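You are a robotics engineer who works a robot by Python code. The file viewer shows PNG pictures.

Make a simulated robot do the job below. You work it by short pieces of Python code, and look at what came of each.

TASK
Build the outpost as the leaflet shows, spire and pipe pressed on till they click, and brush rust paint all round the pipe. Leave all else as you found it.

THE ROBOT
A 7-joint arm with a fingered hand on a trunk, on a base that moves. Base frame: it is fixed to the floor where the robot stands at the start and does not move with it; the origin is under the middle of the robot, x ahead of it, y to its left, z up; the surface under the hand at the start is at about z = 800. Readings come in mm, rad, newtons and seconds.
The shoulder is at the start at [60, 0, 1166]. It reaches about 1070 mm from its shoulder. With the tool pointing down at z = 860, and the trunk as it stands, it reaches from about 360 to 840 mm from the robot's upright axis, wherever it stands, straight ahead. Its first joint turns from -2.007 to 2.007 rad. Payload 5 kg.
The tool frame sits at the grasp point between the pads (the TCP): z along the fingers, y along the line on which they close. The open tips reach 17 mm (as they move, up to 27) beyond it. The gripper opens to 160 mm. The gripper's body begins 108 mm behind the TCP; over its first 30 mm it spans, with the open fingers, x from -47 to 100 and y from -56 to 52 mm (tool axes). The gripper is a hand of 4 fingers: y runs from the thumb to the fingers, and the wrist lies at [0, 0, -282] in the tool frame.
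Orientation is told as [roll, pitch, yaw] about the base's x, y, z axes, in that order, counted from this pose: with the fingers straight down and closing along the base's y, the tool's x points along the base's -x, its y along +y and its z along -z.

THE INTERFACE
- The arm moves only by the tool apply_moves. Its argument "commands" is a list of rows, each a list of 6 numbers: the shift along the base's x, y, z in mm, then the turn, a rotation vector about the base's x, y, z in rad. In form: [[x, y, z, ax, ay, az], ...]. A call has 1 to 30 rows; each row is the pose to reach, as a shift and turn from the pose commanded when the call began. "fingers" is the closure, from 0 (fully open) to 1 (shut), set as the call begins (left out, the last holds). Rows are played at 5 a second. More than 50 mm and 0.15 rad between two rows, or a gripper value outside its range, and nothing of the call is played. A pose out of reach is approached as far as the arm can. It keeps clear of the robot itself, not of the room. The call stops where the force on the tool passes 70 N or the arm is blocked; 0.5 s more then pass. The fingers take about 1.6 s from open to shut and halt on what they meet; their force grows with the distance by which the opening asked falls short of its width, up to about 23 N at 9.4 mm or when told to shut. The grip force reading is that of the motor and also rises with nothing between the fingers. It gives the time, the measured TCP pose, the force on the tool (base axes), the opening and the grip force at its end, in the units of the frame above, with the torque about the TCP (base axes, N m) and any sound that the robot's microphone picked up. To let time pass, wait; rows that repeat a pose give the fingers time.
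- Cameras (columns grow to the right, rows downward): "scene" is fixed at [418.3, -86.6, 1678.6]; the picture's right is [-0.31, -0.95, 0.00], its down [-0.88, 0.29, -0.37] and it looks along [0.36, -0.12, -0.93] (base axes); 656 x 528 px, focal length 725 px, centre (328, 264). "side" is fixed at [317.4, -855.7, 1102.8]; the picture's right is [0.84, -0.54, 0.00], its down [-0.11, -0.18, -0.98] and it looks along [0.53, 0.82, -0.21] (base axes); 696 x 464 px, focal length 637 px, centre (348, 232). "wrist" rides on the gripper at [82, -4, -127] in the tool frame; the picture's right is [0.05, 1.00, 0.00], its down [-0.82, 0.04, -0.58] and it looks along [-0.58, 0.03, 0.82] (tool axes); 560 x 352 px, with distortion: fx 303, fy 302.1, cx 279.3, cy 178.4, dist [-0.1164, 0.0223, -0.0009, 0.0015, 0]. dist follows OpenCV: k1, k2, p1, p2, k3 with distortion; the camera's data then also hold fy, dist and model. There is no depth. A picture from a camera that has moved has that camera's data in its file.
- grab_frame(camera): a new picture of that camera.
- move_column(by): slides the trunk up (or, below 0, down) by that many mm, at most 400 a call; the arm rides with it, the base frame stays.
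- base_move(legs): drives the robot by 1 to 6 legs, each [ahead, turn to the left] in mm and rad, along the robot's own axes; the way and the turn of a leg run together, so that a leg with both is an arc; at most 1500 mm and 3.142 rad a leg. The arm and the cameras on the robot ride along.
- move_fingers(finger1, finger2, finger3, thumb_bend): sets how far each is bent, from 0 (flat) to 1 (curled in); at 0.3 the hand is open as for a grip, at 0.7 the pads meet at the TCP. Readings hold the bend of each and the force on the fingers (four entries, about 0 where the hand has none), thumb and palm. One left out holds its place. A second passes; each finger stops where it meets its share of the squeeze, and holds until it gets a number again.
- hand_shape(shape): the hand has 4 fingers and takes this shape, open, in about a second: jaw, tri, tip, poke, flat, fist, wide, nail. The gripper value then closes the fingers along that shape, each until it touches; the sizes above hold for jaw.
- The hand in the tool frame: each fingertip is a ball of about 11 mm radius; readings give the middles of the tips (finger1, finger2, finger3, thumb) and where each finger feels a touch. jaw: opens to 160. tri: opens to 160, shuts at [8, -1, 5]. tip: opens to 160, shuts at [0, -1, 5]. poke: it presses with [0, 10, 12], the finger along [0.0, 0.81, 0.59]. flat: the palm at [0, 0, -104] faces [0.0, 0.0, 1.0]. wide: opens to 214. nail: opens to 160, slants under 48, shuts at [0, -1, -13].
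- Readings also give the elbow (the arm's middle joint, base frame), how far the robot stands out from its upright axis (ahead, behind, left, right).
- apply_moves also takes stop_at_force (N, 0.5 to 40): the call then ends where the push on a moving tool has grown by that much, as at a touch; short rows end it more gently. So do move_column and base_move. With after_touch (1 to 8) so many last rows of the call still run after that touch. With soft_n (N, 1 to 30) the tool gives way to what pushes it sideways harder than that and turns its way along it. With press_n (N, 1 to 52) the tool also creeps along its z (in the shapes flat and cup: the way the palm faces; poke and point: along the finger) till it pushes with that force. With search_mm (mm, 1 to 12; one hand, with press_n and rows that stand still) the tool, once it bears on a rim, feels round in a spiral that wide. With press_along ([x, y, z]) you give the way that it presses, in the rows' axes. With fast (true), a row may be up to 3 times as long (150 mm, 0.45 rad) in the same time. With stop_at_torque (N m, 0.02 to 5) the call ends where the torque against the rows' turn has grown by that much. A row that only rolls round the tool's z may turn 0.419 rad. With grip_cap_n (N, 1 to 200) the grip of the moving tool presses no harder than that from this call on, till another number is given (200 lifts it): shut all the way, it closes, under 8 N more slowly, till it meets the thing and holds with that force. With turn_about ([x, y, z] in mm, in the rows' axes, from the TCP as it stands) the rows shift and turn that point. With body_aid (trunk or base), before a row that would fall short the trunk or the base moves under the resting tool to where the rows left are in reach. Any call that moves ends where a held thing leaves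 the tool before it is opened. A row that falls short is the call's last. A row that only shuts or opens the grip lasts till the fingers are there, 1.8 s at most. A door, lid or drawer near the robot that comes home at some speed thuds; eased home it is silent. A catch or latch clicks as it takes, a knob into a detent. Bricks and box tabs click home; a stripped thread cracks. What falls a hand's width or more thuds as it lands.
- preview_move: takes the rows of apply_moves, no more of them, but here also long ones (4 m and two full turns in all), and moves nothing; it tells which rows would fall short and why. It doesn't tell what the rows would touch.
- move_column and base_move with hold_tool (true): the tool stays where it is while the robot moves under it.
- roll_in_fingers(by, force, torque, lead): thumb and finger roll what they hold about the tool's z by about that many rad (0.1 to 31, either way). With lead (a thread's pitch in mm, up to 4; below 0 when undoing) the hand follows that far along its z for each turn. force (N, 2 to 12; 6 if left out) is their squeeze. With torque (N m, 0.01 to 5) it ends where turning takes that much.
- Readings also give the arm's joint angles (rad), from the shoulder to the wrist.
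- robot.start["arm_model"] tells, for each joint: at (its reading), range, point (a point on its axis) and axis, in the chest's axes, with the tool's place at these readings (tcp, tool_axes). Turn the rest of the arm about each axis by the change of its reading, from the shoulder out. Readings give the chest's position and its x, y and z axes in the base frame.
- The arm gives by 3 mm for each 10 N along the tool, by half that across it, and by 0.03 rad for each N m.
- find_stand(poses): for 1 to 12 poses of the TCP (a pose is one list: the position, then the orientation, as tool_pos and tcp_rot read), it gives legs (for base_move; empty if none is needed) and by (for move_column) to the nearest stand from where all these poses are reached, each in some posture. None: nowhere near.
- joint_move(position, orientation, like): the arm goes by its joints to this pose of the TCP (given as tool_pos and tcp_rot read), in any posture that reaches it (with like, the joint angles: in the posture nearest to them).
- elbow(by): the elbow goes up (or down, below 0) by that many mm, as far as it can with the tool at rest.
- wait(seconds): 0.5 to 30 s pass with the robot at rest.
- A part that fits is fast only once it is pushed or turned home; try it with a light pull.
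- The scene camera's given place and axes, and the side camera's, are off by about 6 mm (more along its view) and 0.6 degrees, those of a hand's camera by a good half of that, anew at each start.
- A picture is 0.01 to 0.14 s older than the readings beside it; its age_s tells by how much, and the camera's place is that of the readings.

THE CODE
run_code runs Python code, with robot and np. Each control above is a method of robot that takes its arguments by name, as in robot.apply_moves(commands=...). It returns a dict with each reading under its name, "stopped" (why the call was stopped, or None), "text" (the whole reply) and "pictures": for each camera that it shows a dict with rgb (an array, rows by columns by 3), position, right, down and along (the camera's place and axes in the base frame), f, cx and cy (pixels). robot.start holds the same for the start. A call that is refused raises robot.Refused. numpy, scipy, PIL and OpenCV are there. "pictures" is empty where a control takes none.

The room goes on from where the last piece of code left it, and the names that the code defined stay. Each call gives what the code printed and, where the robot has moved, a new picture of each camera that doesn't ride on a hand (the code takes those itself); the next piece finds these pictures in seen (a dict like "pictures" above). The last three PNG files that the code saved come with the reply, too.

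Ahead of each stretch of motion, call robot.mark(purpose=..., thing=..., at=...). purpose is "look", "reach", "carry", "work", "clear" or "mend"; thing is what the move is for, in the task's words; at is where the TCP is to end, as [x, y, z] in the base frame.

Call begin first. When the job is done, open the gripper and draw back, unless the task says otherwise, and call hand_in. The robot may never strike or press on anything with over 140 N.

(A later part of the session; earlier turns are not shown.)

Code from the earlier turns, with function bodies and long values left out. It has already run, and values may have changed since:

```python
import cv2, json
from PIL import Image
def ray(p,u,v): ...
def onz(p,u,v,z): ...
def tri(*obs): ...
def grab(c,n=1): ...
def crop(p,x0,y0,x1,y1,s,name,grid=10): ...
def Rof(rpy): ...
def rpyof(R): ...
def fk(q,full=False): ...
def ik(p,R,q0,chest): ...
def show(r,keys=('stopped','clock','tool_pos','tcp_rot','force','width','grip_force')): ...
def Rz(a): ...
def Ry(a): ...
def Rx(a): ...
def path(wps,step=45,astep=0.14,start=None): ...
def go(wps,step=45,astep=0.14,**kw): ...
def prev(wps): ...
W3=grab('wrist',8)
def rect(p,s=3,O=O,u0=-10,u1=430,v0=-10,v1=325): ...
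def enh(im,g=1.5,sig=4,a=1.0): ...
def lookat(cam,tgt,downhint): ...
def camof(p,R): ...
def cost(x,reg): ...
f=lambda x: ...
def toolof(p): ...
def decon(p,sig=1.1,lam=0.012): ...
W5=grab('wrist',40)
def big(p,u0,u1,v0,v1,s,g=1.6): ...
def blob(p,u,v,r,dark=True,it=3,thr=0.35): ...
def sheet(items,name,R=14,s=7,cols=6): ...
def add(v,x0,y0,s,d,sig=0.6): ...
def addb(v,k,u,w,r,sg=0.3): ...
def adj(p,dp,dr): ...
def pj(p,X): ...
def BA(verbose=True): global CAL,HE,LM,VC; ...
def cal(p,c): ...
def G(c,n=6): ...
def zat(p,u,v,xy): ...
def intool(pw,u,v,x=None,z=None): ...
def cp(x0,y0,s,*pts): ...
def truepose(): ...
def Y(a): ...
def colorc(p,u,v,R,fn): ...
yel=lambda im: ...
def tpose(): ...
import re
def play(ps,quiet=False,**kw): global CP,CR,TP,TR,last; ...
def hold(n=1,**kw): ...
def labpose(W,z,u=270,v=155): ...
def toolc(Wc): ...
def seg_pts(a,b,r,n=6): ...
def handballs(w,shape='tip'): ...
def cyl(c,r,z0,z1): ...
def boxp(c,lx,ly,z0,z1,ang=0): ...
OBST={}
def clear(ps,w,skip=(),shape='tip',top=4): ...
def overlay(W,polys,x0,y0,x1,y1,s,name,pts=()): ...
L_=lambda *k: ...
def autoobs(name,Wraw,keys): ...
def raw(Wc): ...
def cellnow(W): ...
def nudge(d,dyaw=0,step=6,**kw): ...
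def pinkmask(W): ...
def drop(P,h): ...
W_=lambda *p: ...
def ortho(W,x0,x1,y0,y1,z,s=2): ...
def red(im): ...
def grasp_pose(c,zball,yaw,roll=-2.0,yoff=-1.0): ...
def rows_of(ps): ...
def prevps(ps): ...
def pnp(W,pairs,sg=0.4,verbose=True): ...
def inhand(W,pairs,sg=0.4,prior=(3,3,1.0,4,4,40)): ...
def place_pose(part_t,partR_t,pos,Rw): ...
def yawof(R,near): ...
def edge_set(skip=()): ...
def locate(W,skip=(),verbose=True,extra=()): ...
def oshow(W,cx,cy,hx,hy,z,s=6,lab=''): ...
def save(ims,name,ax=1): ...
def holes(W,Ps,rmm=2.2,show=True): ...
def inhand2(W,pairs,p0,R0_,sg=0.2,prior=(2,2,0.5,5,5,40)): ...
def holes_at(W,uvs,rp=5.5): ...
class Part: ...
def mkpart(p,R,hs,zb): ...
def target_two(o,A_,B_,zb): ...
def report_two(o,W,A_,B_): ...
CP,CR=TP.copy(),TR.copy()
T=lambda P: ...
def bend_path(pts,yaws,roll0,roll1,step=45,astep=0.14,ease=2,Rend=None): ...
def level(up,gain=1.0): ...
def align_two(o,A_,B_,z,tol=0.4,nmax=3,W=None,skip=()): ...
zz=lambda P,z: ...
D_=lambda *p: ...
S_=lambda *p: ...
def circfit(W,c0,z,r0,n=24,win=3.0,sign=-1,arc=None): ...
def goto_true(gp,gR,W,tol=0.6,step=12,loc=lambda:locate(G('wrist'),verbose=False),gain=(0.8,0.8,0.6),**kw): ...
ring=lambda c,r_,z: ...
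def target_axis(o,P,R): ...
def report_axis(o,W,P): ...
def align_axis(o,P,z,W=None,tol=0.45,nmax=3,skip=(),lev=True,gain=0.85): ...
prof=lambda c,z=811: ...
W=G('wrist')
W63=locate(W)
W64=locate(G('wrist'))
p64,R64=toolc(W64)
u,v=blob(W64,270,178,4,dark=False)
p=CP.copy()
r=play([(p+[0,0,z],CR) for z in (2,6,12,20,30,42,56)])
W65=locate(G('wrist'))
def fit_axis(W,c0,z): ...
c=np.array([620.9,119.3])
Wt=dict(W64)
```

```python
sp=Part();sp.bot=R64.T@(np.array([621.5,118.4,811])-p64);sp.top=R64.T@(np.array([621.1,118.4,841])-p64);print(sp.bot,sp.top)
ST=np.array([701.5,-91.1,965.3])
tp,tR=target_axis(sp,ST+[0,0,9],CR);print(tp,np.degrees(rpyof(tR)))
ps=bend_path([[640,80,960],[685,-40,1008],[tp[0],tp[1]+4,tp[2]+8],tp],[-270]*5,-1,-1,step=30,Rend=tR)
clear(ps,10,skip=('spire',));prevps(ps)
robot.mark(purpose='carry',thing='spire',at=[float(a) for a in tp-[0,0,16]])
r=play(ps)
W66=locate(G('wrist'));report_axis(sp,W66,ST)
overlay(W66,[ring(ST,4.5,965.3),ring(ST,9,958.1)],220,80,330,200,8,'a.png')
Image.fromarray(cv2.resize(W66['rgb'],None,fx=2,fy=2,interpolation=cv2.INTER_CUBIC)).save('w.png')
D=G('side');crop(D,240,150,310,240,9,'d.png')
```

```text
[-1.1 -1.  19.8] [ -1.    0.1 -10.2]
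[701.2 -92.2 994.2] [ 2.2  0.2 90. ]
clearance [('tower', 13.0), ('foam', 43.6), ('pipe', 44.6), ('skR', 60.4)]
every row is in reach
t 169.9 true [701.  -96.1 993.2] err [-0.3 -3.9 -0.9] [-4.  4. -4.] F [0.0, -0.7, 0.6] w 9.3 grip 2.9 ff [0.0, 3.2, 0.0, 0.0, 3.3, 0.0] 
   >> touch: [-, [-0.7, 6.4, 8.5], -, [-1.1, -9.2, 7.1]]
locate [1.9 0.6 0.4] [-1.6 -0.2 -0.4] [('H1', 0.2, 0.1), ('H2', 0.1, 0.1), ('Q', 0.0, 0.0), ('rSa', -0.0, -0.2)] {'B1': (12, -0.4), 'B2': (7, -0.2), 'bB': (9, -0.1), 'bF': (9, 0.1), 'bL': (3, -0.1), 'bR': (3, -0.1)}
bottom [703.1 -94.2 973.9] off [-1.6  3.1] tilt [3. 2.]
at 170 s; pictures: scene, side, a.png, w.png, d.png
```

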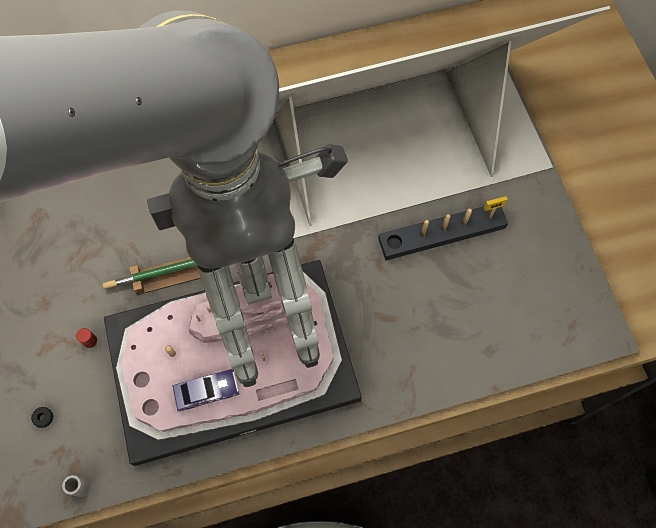

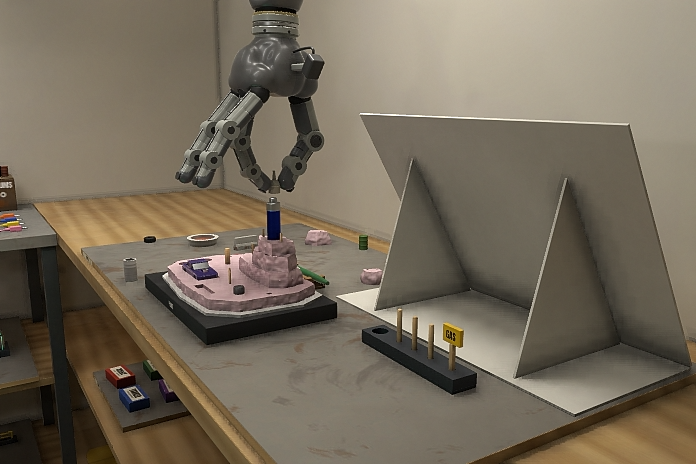

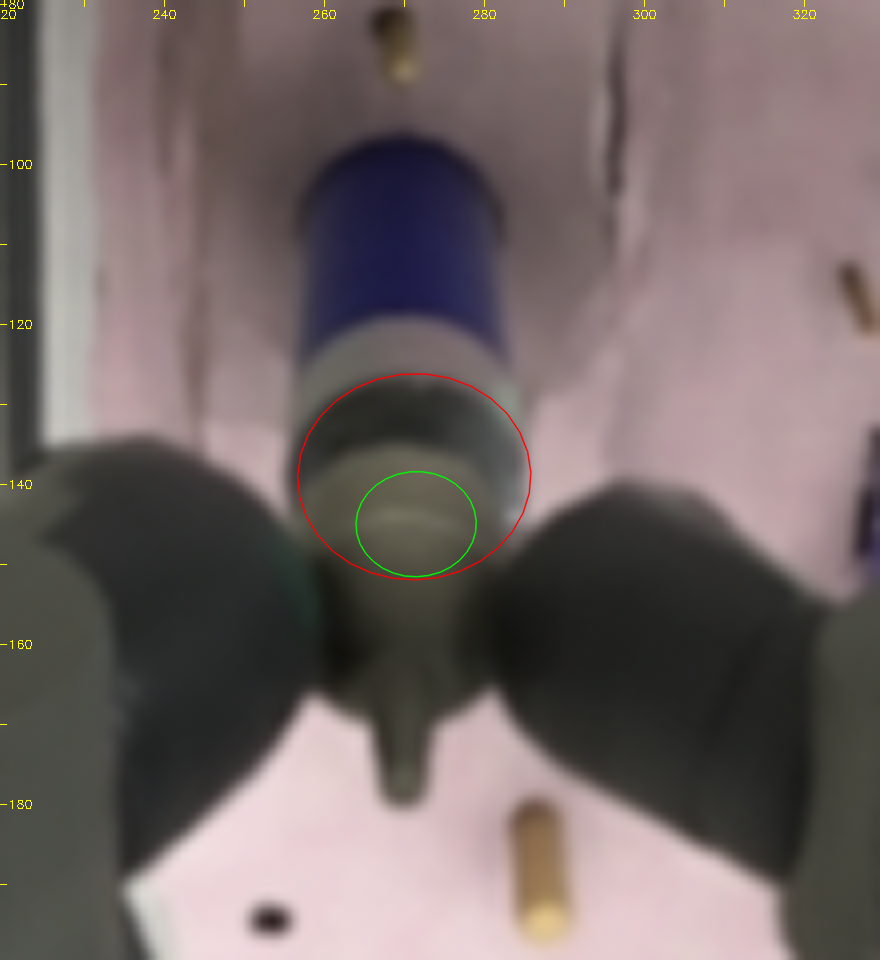

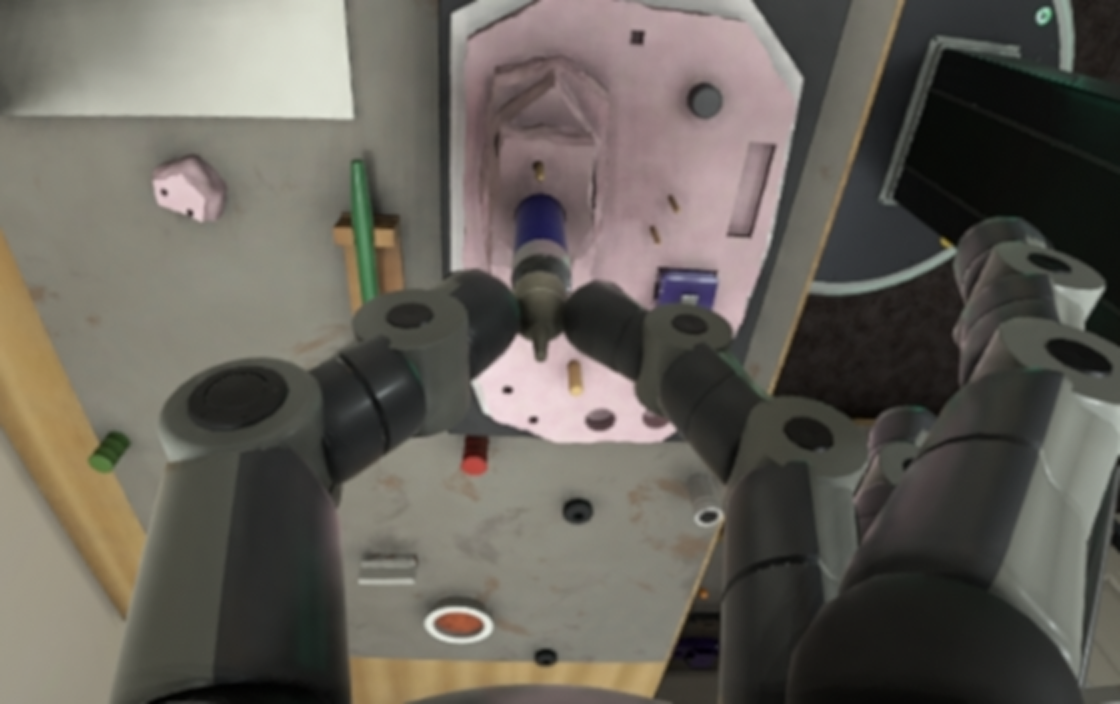

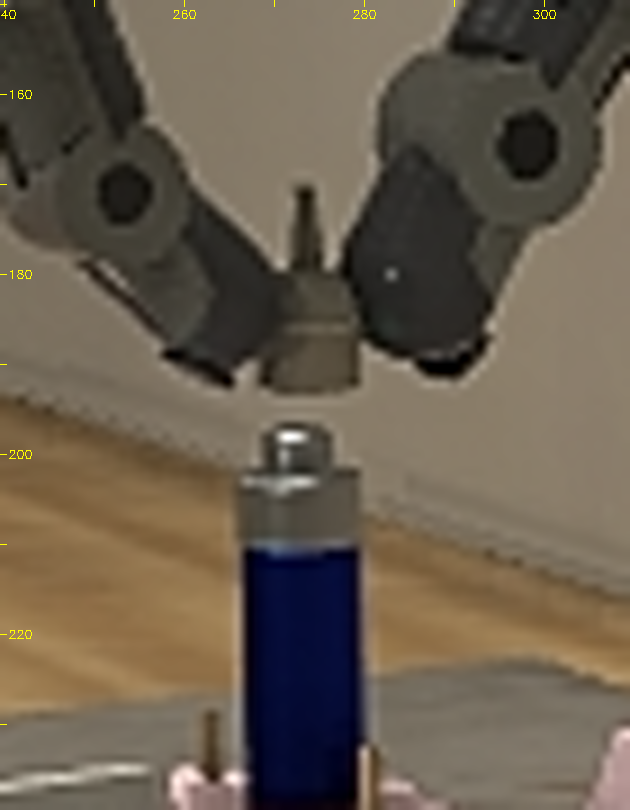

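```python
D=G('side',12);g=D['rgb'].astype('f8').mean(2)
np.set_printoptions(linewidth=200)
print('    ',np.arange(263,284))
for v in (172,174,176,178,188,189,190,191,192,193,194,195,196,197,198,199,200,201,202,203,205,207,214,220): print(v,g[v,263:284].round().astype(int))
print(pj(D,[ST,[701.7,-91,958.1]]))
p,R=toolc(W66);print(pj(D,[p+R@sp.bot,p+R@sp.top]))
print(circfit(W66,[701.7,-91],958.1,9,n=14,win=1.5,sign=-1,arc=(-140,-40)))
```

```text
[263 264 265 266 267 268 269 270 271 272 273 274 275 276 277 278 279 280 281 282 283]
172 [ 93 134 122 120 119 121 121 122 126 130  36  41 127 127 123 124 136  91  34  45  47]
174 [ 37  33  77 137 124 122 121 121 129 108  39  46 107 129 125 136 102  31  44  45  44]
176 [ 42  42  38  32  69 139 127 123 134  80  44  50  61 137 138  69  29  41  43  41  47]
178 [ 37  41  43  43  40  32  90 136 140  81  36  47  36 148 139  20  35  40  40  42  46]
188 [ 44  44  43  43  38  38  51  51  54  56  60  77  74  74  72  67  56 132  61  16  20]
189 [ 50  47  42  35  34  52  51  46  55  61  74  78  77  74  73  66  55 133 146 132  60]
190 [ 19  45  47  51 122 106  38  41  74  72  76  79  76  76  74  70  56 126 127 129 138]
191 [ 20  14  46 142 144 101  33  57  71  71  79  77  77  76  74  69  60 127 125 122 123]
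192 [ 64  31   9 121 132  90  26  55  64  72  76  76  76  73  70  61  47 123 126 122 122]
193 [136 128 103 129 125 116 122  82  60  65  73  67  71  89  83 104 121 129 123 122 122]
194 [120 124 124 123 123 122 125 130 133 132 134 133 132 132 130 129 125 124 122 122 122]
195 [114 116 116 118 121 120 119 120 122 122 123 122 122 123 122 122 121 122 122 121 122]
196 [109 109 110 117 119 120 122 125 127 129 132 132 129 126 122 121 122 122 122 121 121]
197 [113 112 109 110 113 117 130  97  67  56  54  75  79 123 126 122 122 122 122 122 122]
198 [117 114 113 115 114 120  69  83 233 255 197  87  66  65 132 122 122 122 121 121 122]
199 [115 119 117 118 117 124  69  59 107  80  75  77  80  69 134 123 122 121 121 121 121]
200 [117 100 114 112 119 129  68  48 155  81  69  68  72  65 126 127 124 117 119 122 122]
201 [ 88 103 103 117 116 138  74  47 117  66  55  61  70  72 118 122 135 123 118 117 118]
202 [ 76  80  83  89  81  63  58  53  77  58  47  52  64  75  60  60  60 119 121 119 119]
203 [ 79  86  89  87 142 123 131 125 158 181 200 162  96  73  73  74  79 120 121 119 119]
205 [ 93  96  96  74  70  70  67  79  71  62  65  69  74  78  79  82  77 111 118 106 108]
207 [114 114 118  83  67  69  69  82  79  69  72  73  76  78  79  81  82  89  94 112 101]
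214 [114 109 113 107  16  16  22  25  25  23  23  24  24  26  25  22  25 119 131 121 119]
220 [121 121 129 143  21  14  20  24  25  23  23  24  24  25  26  23  22 102 124 112 109]
[[272.3 197.2]
 [272.5 202.4]]
[[274.3 191. ]
 [273.7 168.7]]
(array([702.1, -90.3, 958.1]), 9.48, 0.03, 14)
at 170 s; pictures: none, as the robot has not moved
```

```python
p,R=toolc(W66);b=p+R@sp.bot;d=b-W66['position'];d/=-d[2];sh=R.T@(d*1.9);sp.bot=sp.bot+sh;sp.top=sp.top+sh
ST=np.array([701.9,-91.0,965.3])
e,zb,W67=align_axis(sp,ST,967.2,W=W66,nmax=2,tol=0.6,gain=0.6,lev=False)
D=G('side',12);crop(D,255,165,295,215,14,'d.png');g=D['rgb'].astype('f8').mean(2)
print('    ',np.arange(263,284))
for v in (176,178,180,192,193,194,195,196,197,198,199,200,201,202,203,205): print(v,g[v,263:284].round().astype(int))
overlay(W67,[ring(ST,9.5,958.1)],240,100,300,190,8,'a.png')
print(circfit(W67,[701.7,-91],958.1,9.5,n=14,win=1.5,sign=-1,arc=(-140,-40)))
```

```text
bottom [703.1 -93.1 972. ] off [-1.2  2.1] tilt [3. 2.]
bottom [701.2 -90.1 966.5] off [ 0.7 -0.9] tilt [1. 1.]
bottom [701.1 -90.5 967. ] off [ 0.8 -0.5] tilt [1. 1.]
     [263 264 265 266 267 268 269 270 271 272 273 274 275 276 277 278 279 280 281 282 283]
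176 [123 120 119 120 120 121 131  83  31  65 125 123 122 127 132  51  43  48  49  45  51]
178 [ 54 130 126 121 120 121 133  71  41  64 110 128 127 135  46  36  46  47  44  48  46]
180 [ 38  34  44 129 128 123 138  44  48  65  84 134 133  46  34  42  45  43  50  48  46]
192 [ 39  37  33  34  53  56  57  58  70  76  79  80  75  67  59 154 138  24  25  32  39]
193 [ 32  30  43  58  58  55  63  70  77  80  82  82  76  71  62 128 131 141 129 116  84]
194 [ 81 120 150  81  50  69  75  74  82  80  81  80  78  74  67 128 123 122 125 130 143]
195 [  4 105 134  73  48  73  76  80  84  84  85  86  83  75  70 125 121 121 121 120 126]
196 [ 18 112 123  80  29  60  67  75  83  84  84  81  72  57  90 127 122 121 121 120 121]
197 [120 115 109 118 126 131 123  72  40  41  42  41  72 134 132 122 120 121 121 121 121]
198 [117 114 113 114 114 122  65  61 186 225 186  79  60  60 131 121 121 121 121 120 121]
199 [111 119 118 118 116 124  64  48  92  66  65  68  72  65 135 122 120 121 121 120 121]
200 [113  97 114 112 120 130  64  38 134  70  61  56  57  55 126 126 124 118 119 120 121]
201 [ 93 100 101 117 119 140  69  45 105  64  57  61  66  63 117 122 136 124 119 117 118]
202 [ 77  85  86  83  79  56  46  40  62  49  45  51  62  66  45  41  42 115 121 119 119]
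203 [ 81  87  81  84 127 109 122 116 147 177 199 159  90  54  69  73  78 120 122 119 119]
205 [ 95  96  98  75  69  70  65  75  68  61  63  69  75  77  78  80  76 108 118 106 110]
(array([701.9, -90.1, 958.1]), 9.67, 0.07, 14)
at 171 s; pictures: scene, side, d.png, a.png
```

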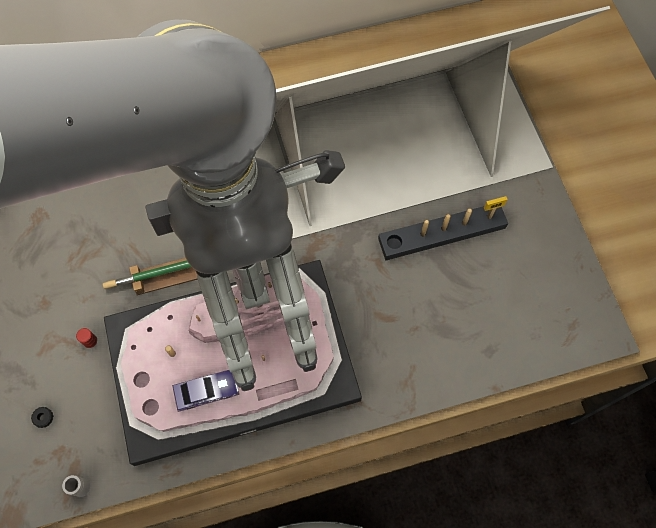

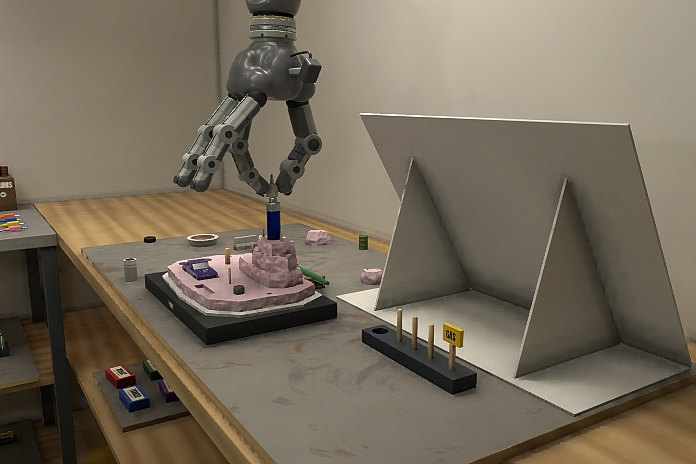

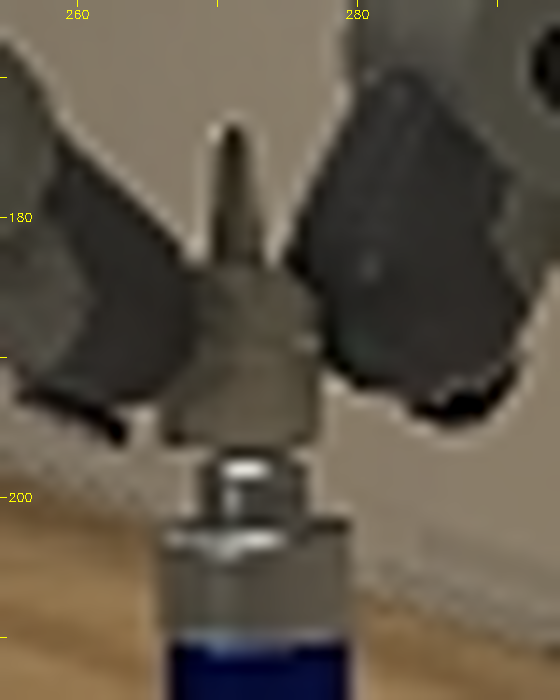

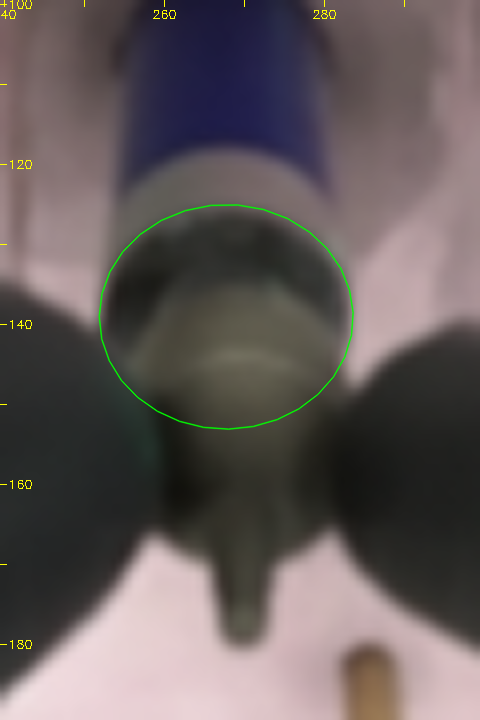

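```python
robot.mark(purpose='work',thing='spire',at=[701.5,-92,980])
p=CP+[0.7,-0.45,0]
r=play([(p+[0,0,-z],CR) for z in (0.5,1.5,3,4.5,6,7.5,9,10.5)],stop_at_force=2.0)
W68=locate(G('wrist'),verbose=False);report_axis(sp,W68,ST)
D=G('side',12);crop(D,255,165,295,215,14,'d.png')
overlay(W68,[ring(ST,9.5,958.1)],240,100,300,190,8,'a.png')
```

```text
t 172.3 true [701.3 -91.  984.2] err [0.1 0.1 0. ] [-2. -0. -3.] F [-0.8, -0.1, 0.4] w 9.5 grip 3.7 ff [0.1, 3.9, 0.0, 0.0, 4.2, 0.1] STOP stopped in row 6: the force on the tool changed by as much as was aske
   >> touch: [-, [-1.5, 6.2, 7.7], -, [-0.6, -8.4, 6.7]]
bottom [702.1 -90.1 962.7] off [-0.2 -0.9] tilt [0. 2.]
at 172 s; pictures: scene, side, d.png, a.png
```

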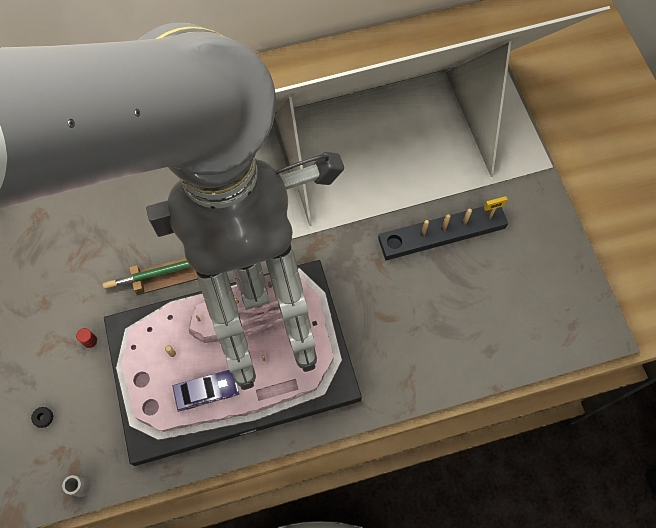

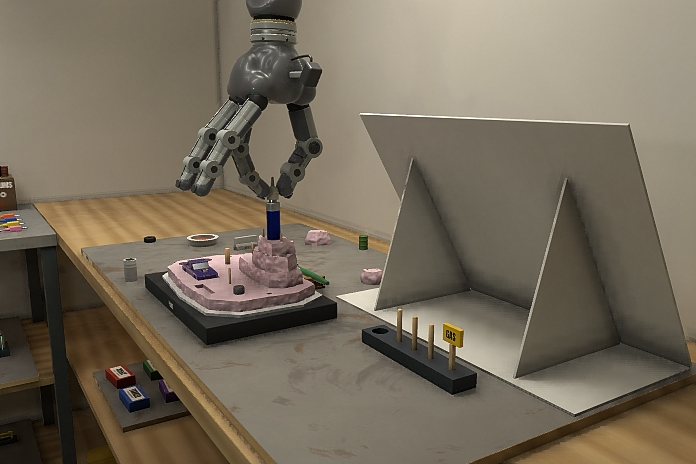

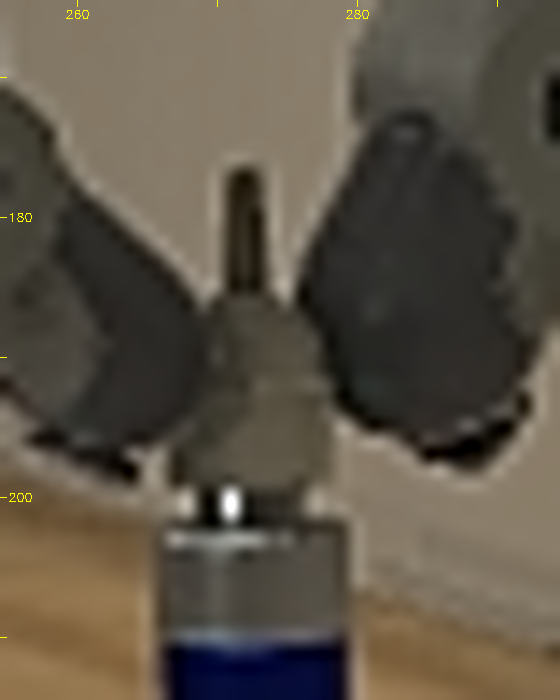

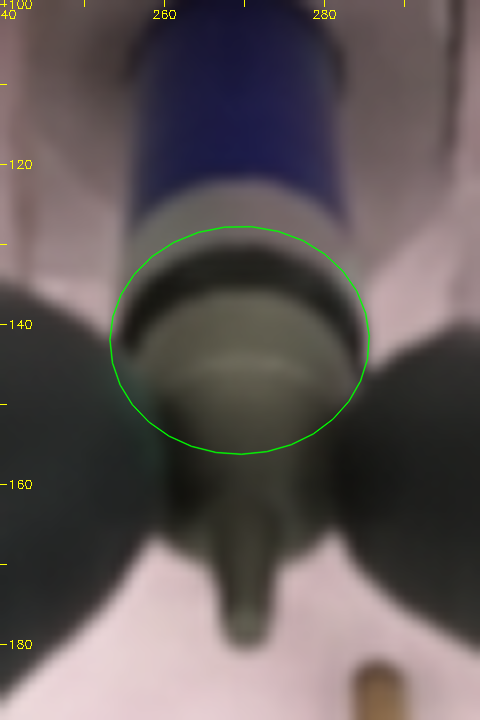

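```python
r=hold(10,fingers=1.0,grip_cap_n=16,press_n=12)
W69=locate(G('wrist'),verbose=False);report_axis(sp,W69,ST)
D=G('side',12);crop(D,255,165,295,215,14,'d.png')
overlay(W69,[ring(ST,9.5,958.1)],240,100,300,190,8,'a.png')
```

```text
t 174.6 true [702.3 -93.7 977.5] err [0. 0. 0.] [-3. -2. -5.] F [-0.6, 0.5, 12.8] w 9.6 grip 16.7 ff [0.0, 18.8, 0.0, 0.0, 18.1, 0.0] 
   >> mean force: [0.03, 0.11, 7.7]
   >> touch: [-, [-0.3, 7.0, 7.1], -, [-1.7, -7.9, 5.7]]
   >> heard: snap
bottom [702.5 -92.1 955.8] off [-0.6  1.1] tilt [-2.  3.]
at 175 s; pictures: scene, side, d.png, a.png
```

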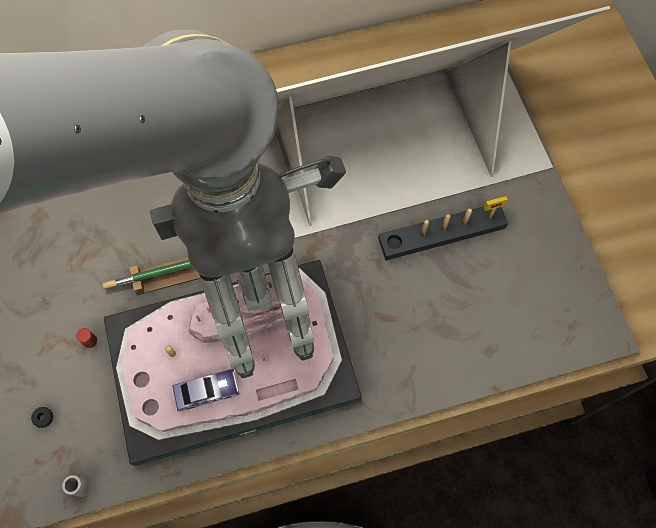

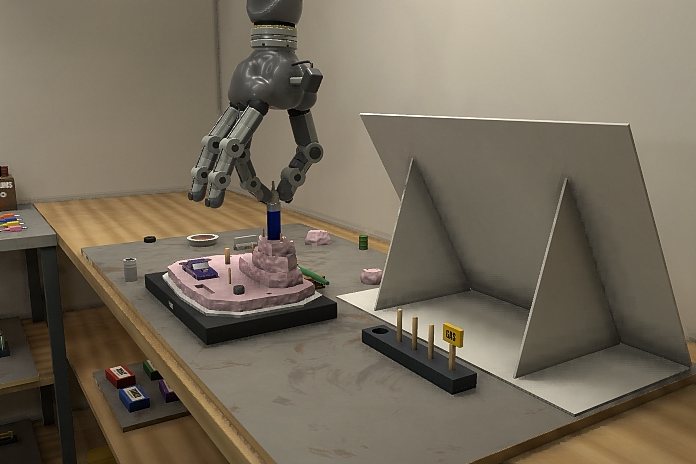

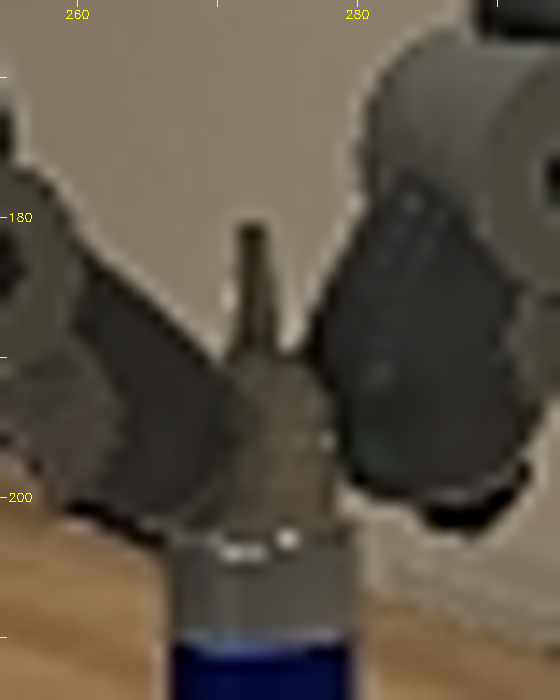

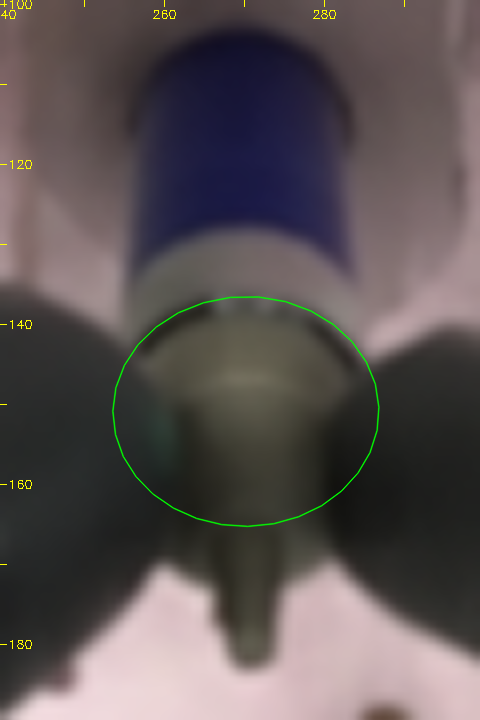

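```python
D69=D
p=CP.copy()
r=play([(p+[0,0.5,z],CR) for z in (1.5,3.2,5)],grip_cap_n=10)
D=G('side',12);save([crop(D69,255,165,295,250,10,'d.png'),crop(D,255,165,295,250,10,'d.png')],'d.png')
```

```text
t 175.6 true [700.7 -92.6 979.1] err [-1.5  0.7 -3.4] [-4. -0. -6.] F [-0.6, -0.6, 2.2] w 9.7 grip 10.2 ff [0.0, 11.1, 0.0, 0.0, 10.8, 0.0] 
   >> touch: [-, [-0.8, 7.4, 8.0], -, [-1.0, -7.9, 5.7]]
at 176 s; pictures: scene, side, d.png
```

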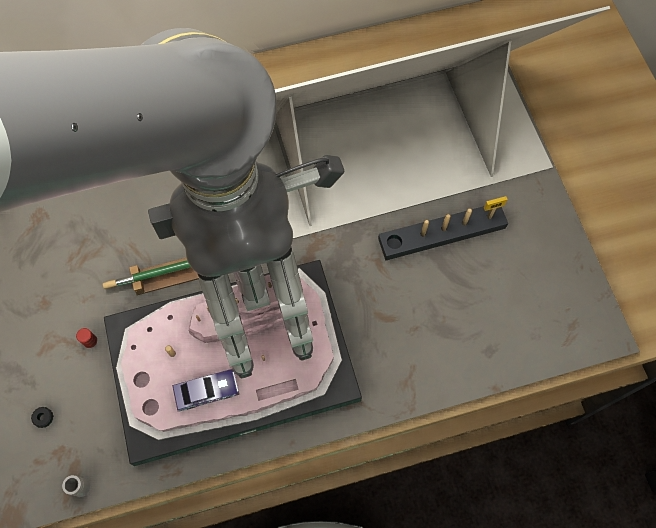

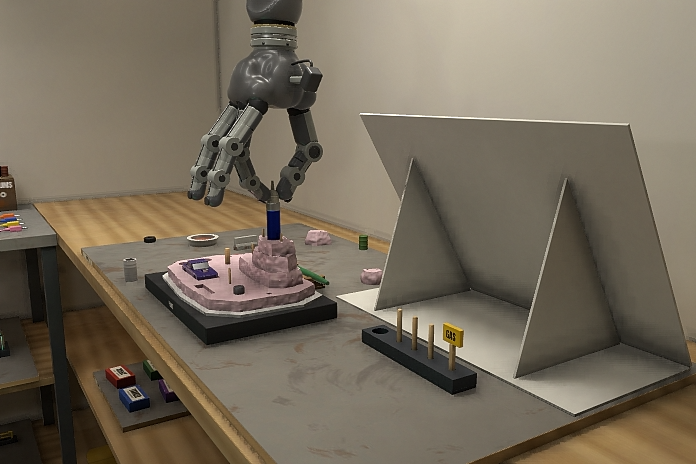

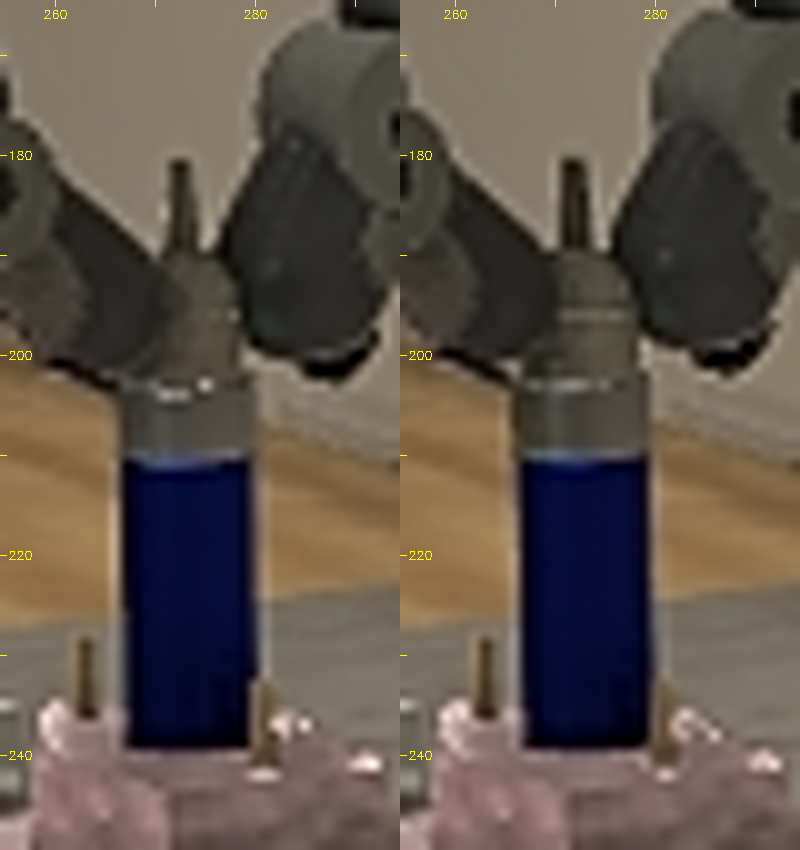

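```python
CP=TP+[0.3,0,-0.7]
p=CP.copy()
r=play([(p+[0.2,0.3,z],CR) for z in (2,4)])
D=G('side',12);save([crop(D69,255,165,295,250,10,'d.png'),crop(D,255,165,295,250,10,'d.png')],'d.png')
```

```text
t 176.5 true [701.4 -90.6 981.5] err [ 0.2  1.6 -0.9] [-1. -1. -4.] F [-0.3, 0.3, 0.2] w 9.6 grip 4.3 ff [0.1, 4.9, 0.0, 0.0, 4.8, 0.0] 
   >> touch: [-, [-0.5, 6.3, 8.9], -, [-0.9, -8.3, 7.1]]
at 176 s; pictures: scene, side, d.png
```

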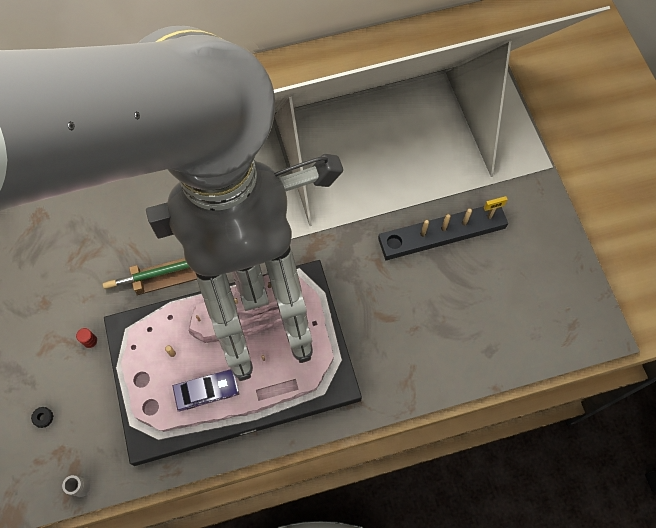

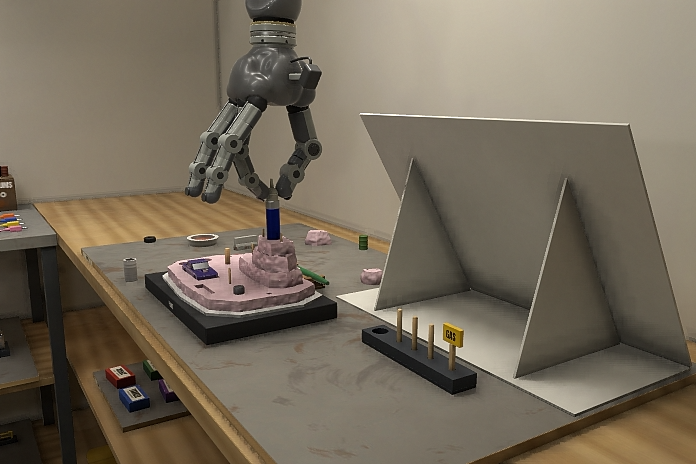

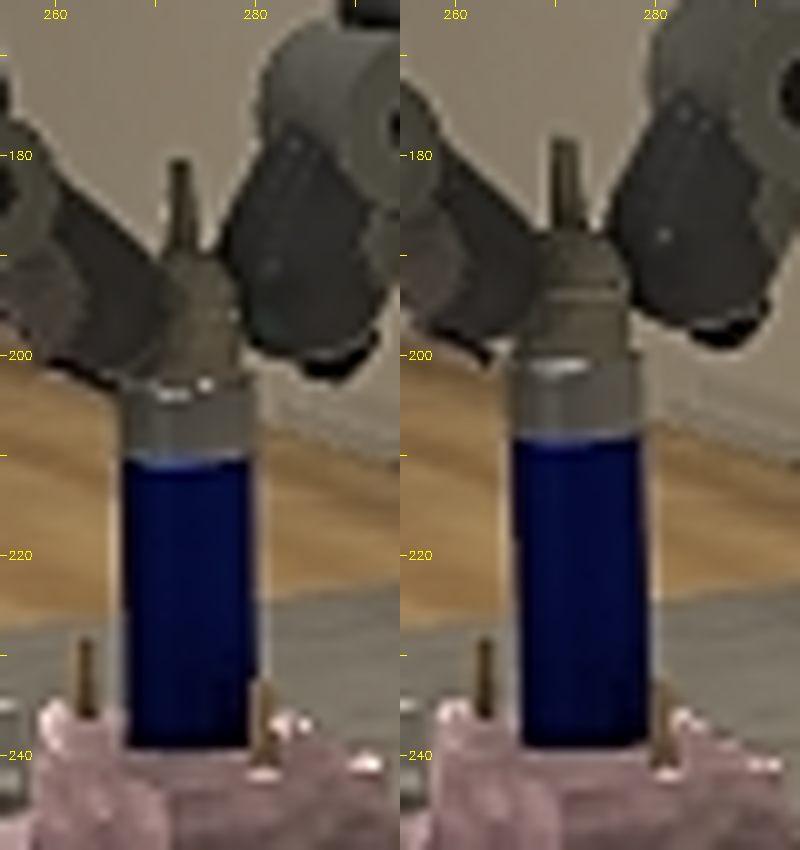

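```python
p=CP+[0.4,-1.2,0]
r=play([(p+[0,0,-z],CR) for z in (1.5,3,4.5,5.5)],stop_at_force=2.5)
robot.mark(purpose='clear',thing='spire',at=[701,-92,1030])
r=hold(1,fingers=0.72)
D=G('side',12);save([crop(D69,255,165,295,250,10,'d.png'),crop(D,255,165,295,250,10,'d.png')],'d.png')
W70=locate(G('wrist'));Image.fromarray(cv2.resize(W70['rgb'],None,fx=2,fy=2,interpolation=cv2.INTER_CUBIC)).save('w.png')
save([big(W5,280,410,205,300,8,1.9),big(W3,160,250,120,220,7)],'a.png')
```

```text
t 177.9 true [700.8 -92.7 979.9] err [-0.8  0.8  0. ] [-2.  1. -6.] F [0.6, 0.1, 1.0] w 10.5 grip 5.8 ff [0.1, 6.1, 0.0, 0.1, 6.1, 0.0] STOP stopped in row 4: the force on the tool changed by as much as was aske
   >> touch: [-, [-0.9, 7.4, 8.0], -, [-1.0, -8.9, 5.8]]
t 179.4 true [701.  -92.7 979.7] err [-0.6  0.8 -0.2] [-2.  1. -6.] F [0.1, -0.1, -0.3] w 43.0 grip 0.0 ff [0.0, 0.0, 0.0, 0.0, 0.0, 0.0] 
   >> mean force: [-0.06, 0.32, 0.58]
locate [ 1.4 -0.5 -0.9] [-0.3  0.2 -1.2] [('H1', 0.1, 0.1), ('H2', 0.1, 0.0), ('H3', 0.1, 0.1), ('Q', -0.1, -0.0), ('rSa', 0.0, -0.2)] {'B1': (12, -0.4), 'B2': (12, -0.4), 'bB': (9, -0.1), 'bF': (9, 0.1), 'bL': (3, -0.1), 'bR': (3, -0.1)}
at 179 s; pictures: scene, side, d.png, w.png, a.png
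```

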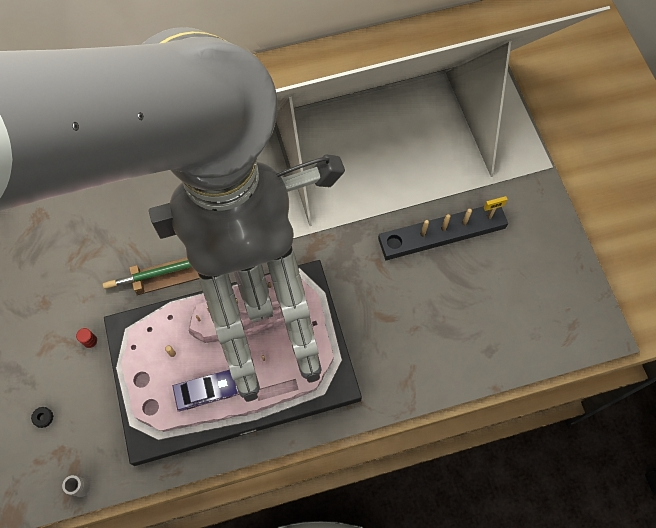

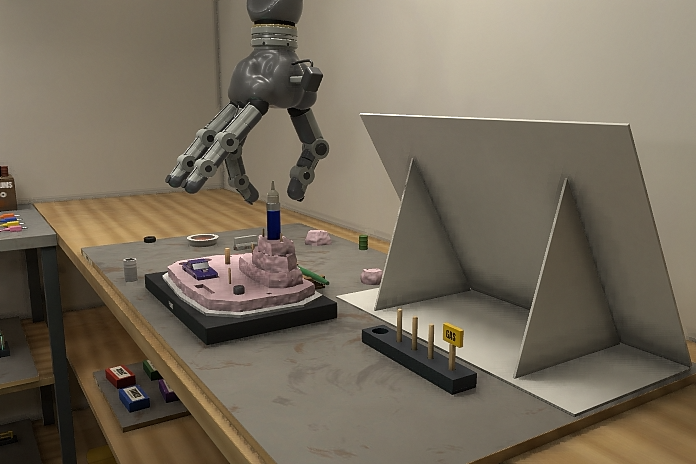

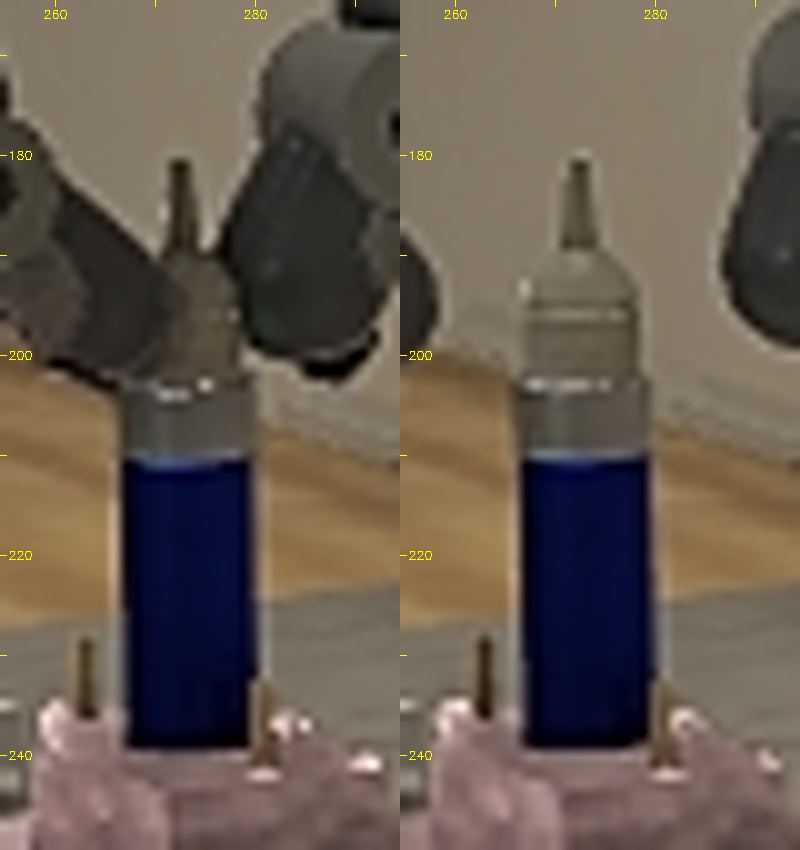

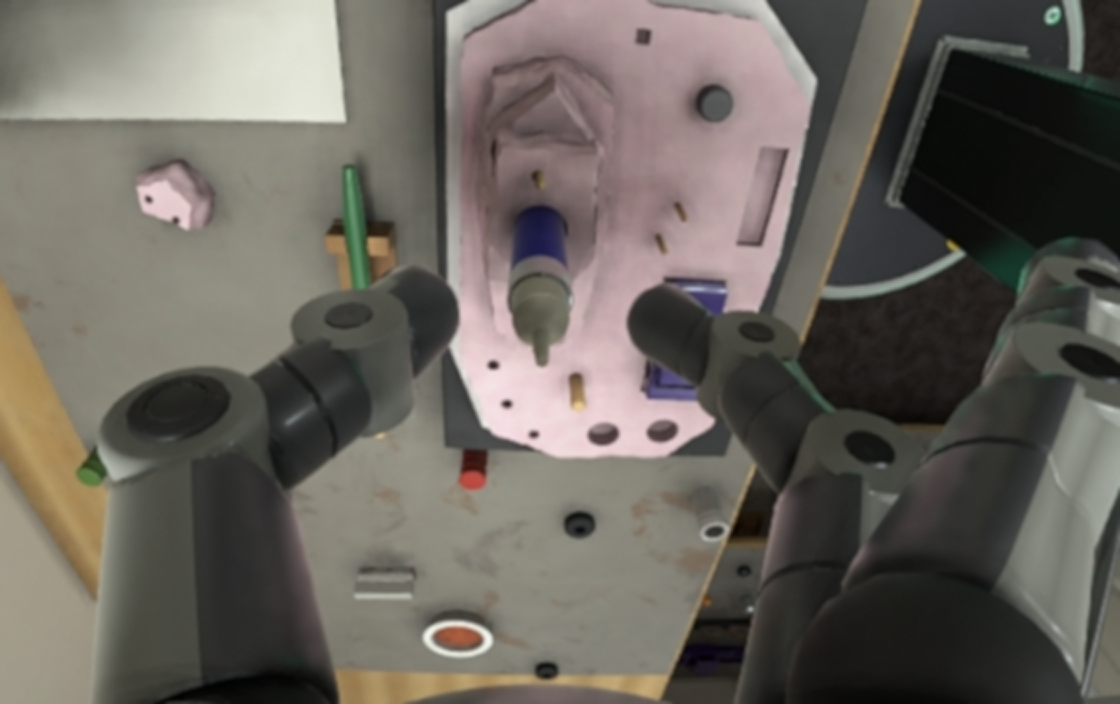

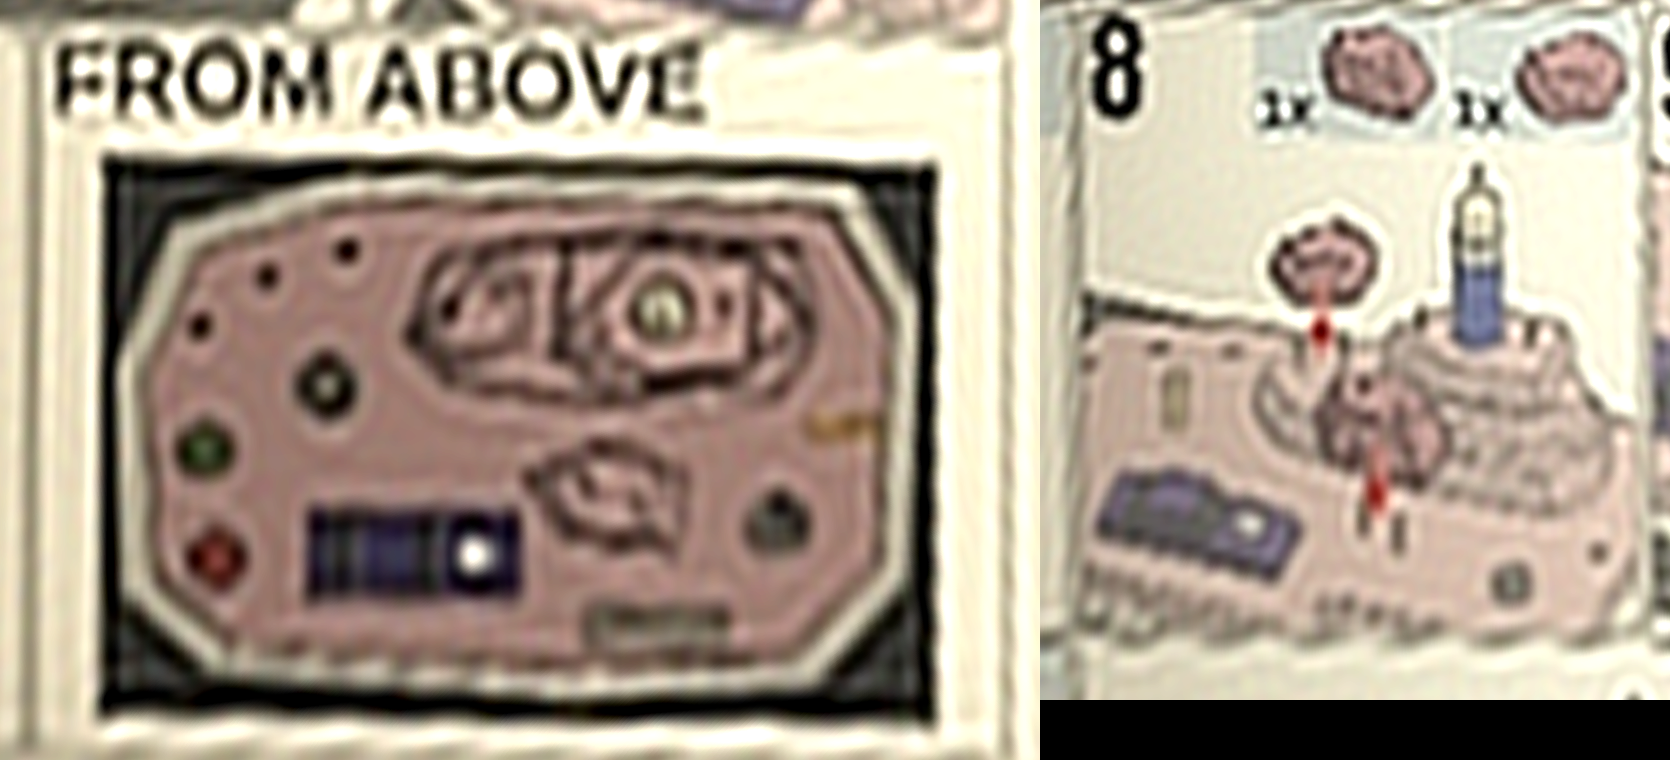

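```python
OBST['tower']=np.vstack([cyl((701.7,-91),9.5,908,968),cyl((701.7,-91),3,968,989)]);OBST.pop('spire',None)
S70=G('scene',12);D70=G('side',12)
names=[k for k in globals() if re.fullmatch(r'W\d+',k) and isinstance(globals()[k],dict) and 'position' in globals()[k]]
names.sort(key=lambda k:int(k[1:]))
for k in names:
    Wk=VC.get(k,globals()[k]);P=np.array([885,-68,825.]);d=P-Wk['position']
    if d@Wk['along']>20:
        u,v=pj(Wk,P)[0]
        if 10<u<550 and 10<v<340 and d@Wk['along']/np.linalg.norm(d)>0.6: print(k,Wk['position'].round(),round(np.linalg.norm(d)),round(u),round(v))
print(VC.keys())
ims=[oshow(W70,880,-70,35,35,830.8,8,'W70 top'),oshow(W70,880,-70,35,35,810,8,'W70 bot'),oshow(S70,880,-70,35,35,830.8,8,'S top')]
save(ims,'a.png')
```

```text
W0 [ 445. -130. 1135.] 542 301 284
W1 [ 585. -130. 1135.] 436 311 226
W2 [ 586. -130. 1234.] 510 306 184
W3 [1020. -303. 1203.] 466 96 191
W4 [ 957. -429. 1223.] 542 18 141
W5 [1020. -192. 1192.] 411 190 93
W6 [ 944.   42. 1116.] 316 393 57
W15 [ 542.   -9. 1013.] 396 216 321
W16 [ 540.  -10. 1002.] 392 214 330
W17 [ 541.  -10. 1000.] 390 211 331
W18 [541.  -9. 999.] 390 213 331
W19 [ 541.   -8. 1000.] 390 213 331
W20 [ 541.   -9. 1000.] 390 213 331
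W21 [ 541.   -9. 1010.] 395 215 322
W30 [1002.   69. 1003.] 253 422 190
W31 [1001.   70.  964.] 227 446 223
W32 [1002.   69.  965.] 228 443 224
W33 [1001.   70.  980.] 238 437 208
W34 [ 698.   -6. 1084.] 325 481 70
W35 [ 699.   -6. 1073.] 317 487 73
W36 [ 699.   -7. 1046.] 295 507 82
W37 [ 699.   -6. 1006.] 267 542 102
W38 [ 698.   -7. 1085.] 325 481 68
W43 [ 706. -177. 1078.] 329 67 106
W48 [ 701. -176. 1079.] 332 66 105
W52 [ 717.   -5. 1079.] 311 490 25
W53 [ 718.   -4. 1073.] 306 492 29
W54 [ 716.   -5. 1088.] 319 482 25
W55 [ 749. -367. 1062.] 405 146 262
W56 [ 748. -364. 1024.] 382 135 287
W57 [ 747. -364. 1024.] 382 135 287
W58 [ 749. -364. 1058.] 400 145 263
W59 [ 712. -177. 1123.] 361 83 96
W60 [ 708. -173. 1125.] 364 84 91
W66 [ 708. -180. 1124.] 365 92 95
W67 [ 706. -177. 1119.] 361 88 94
W68 [ 707. -177. 1115.] 357 86 95
W69 [ 707. -178. 1108.] 352 85 100
W70 [ 707. -177. 1109.] 353 84 98
dict_keys(['S', 'D', 'W0', 'W1', 'W2', 'W3', 'W5', 'W6', 'W7', 'W8', 'W15'])
at 179 s; pictures: a.png
```

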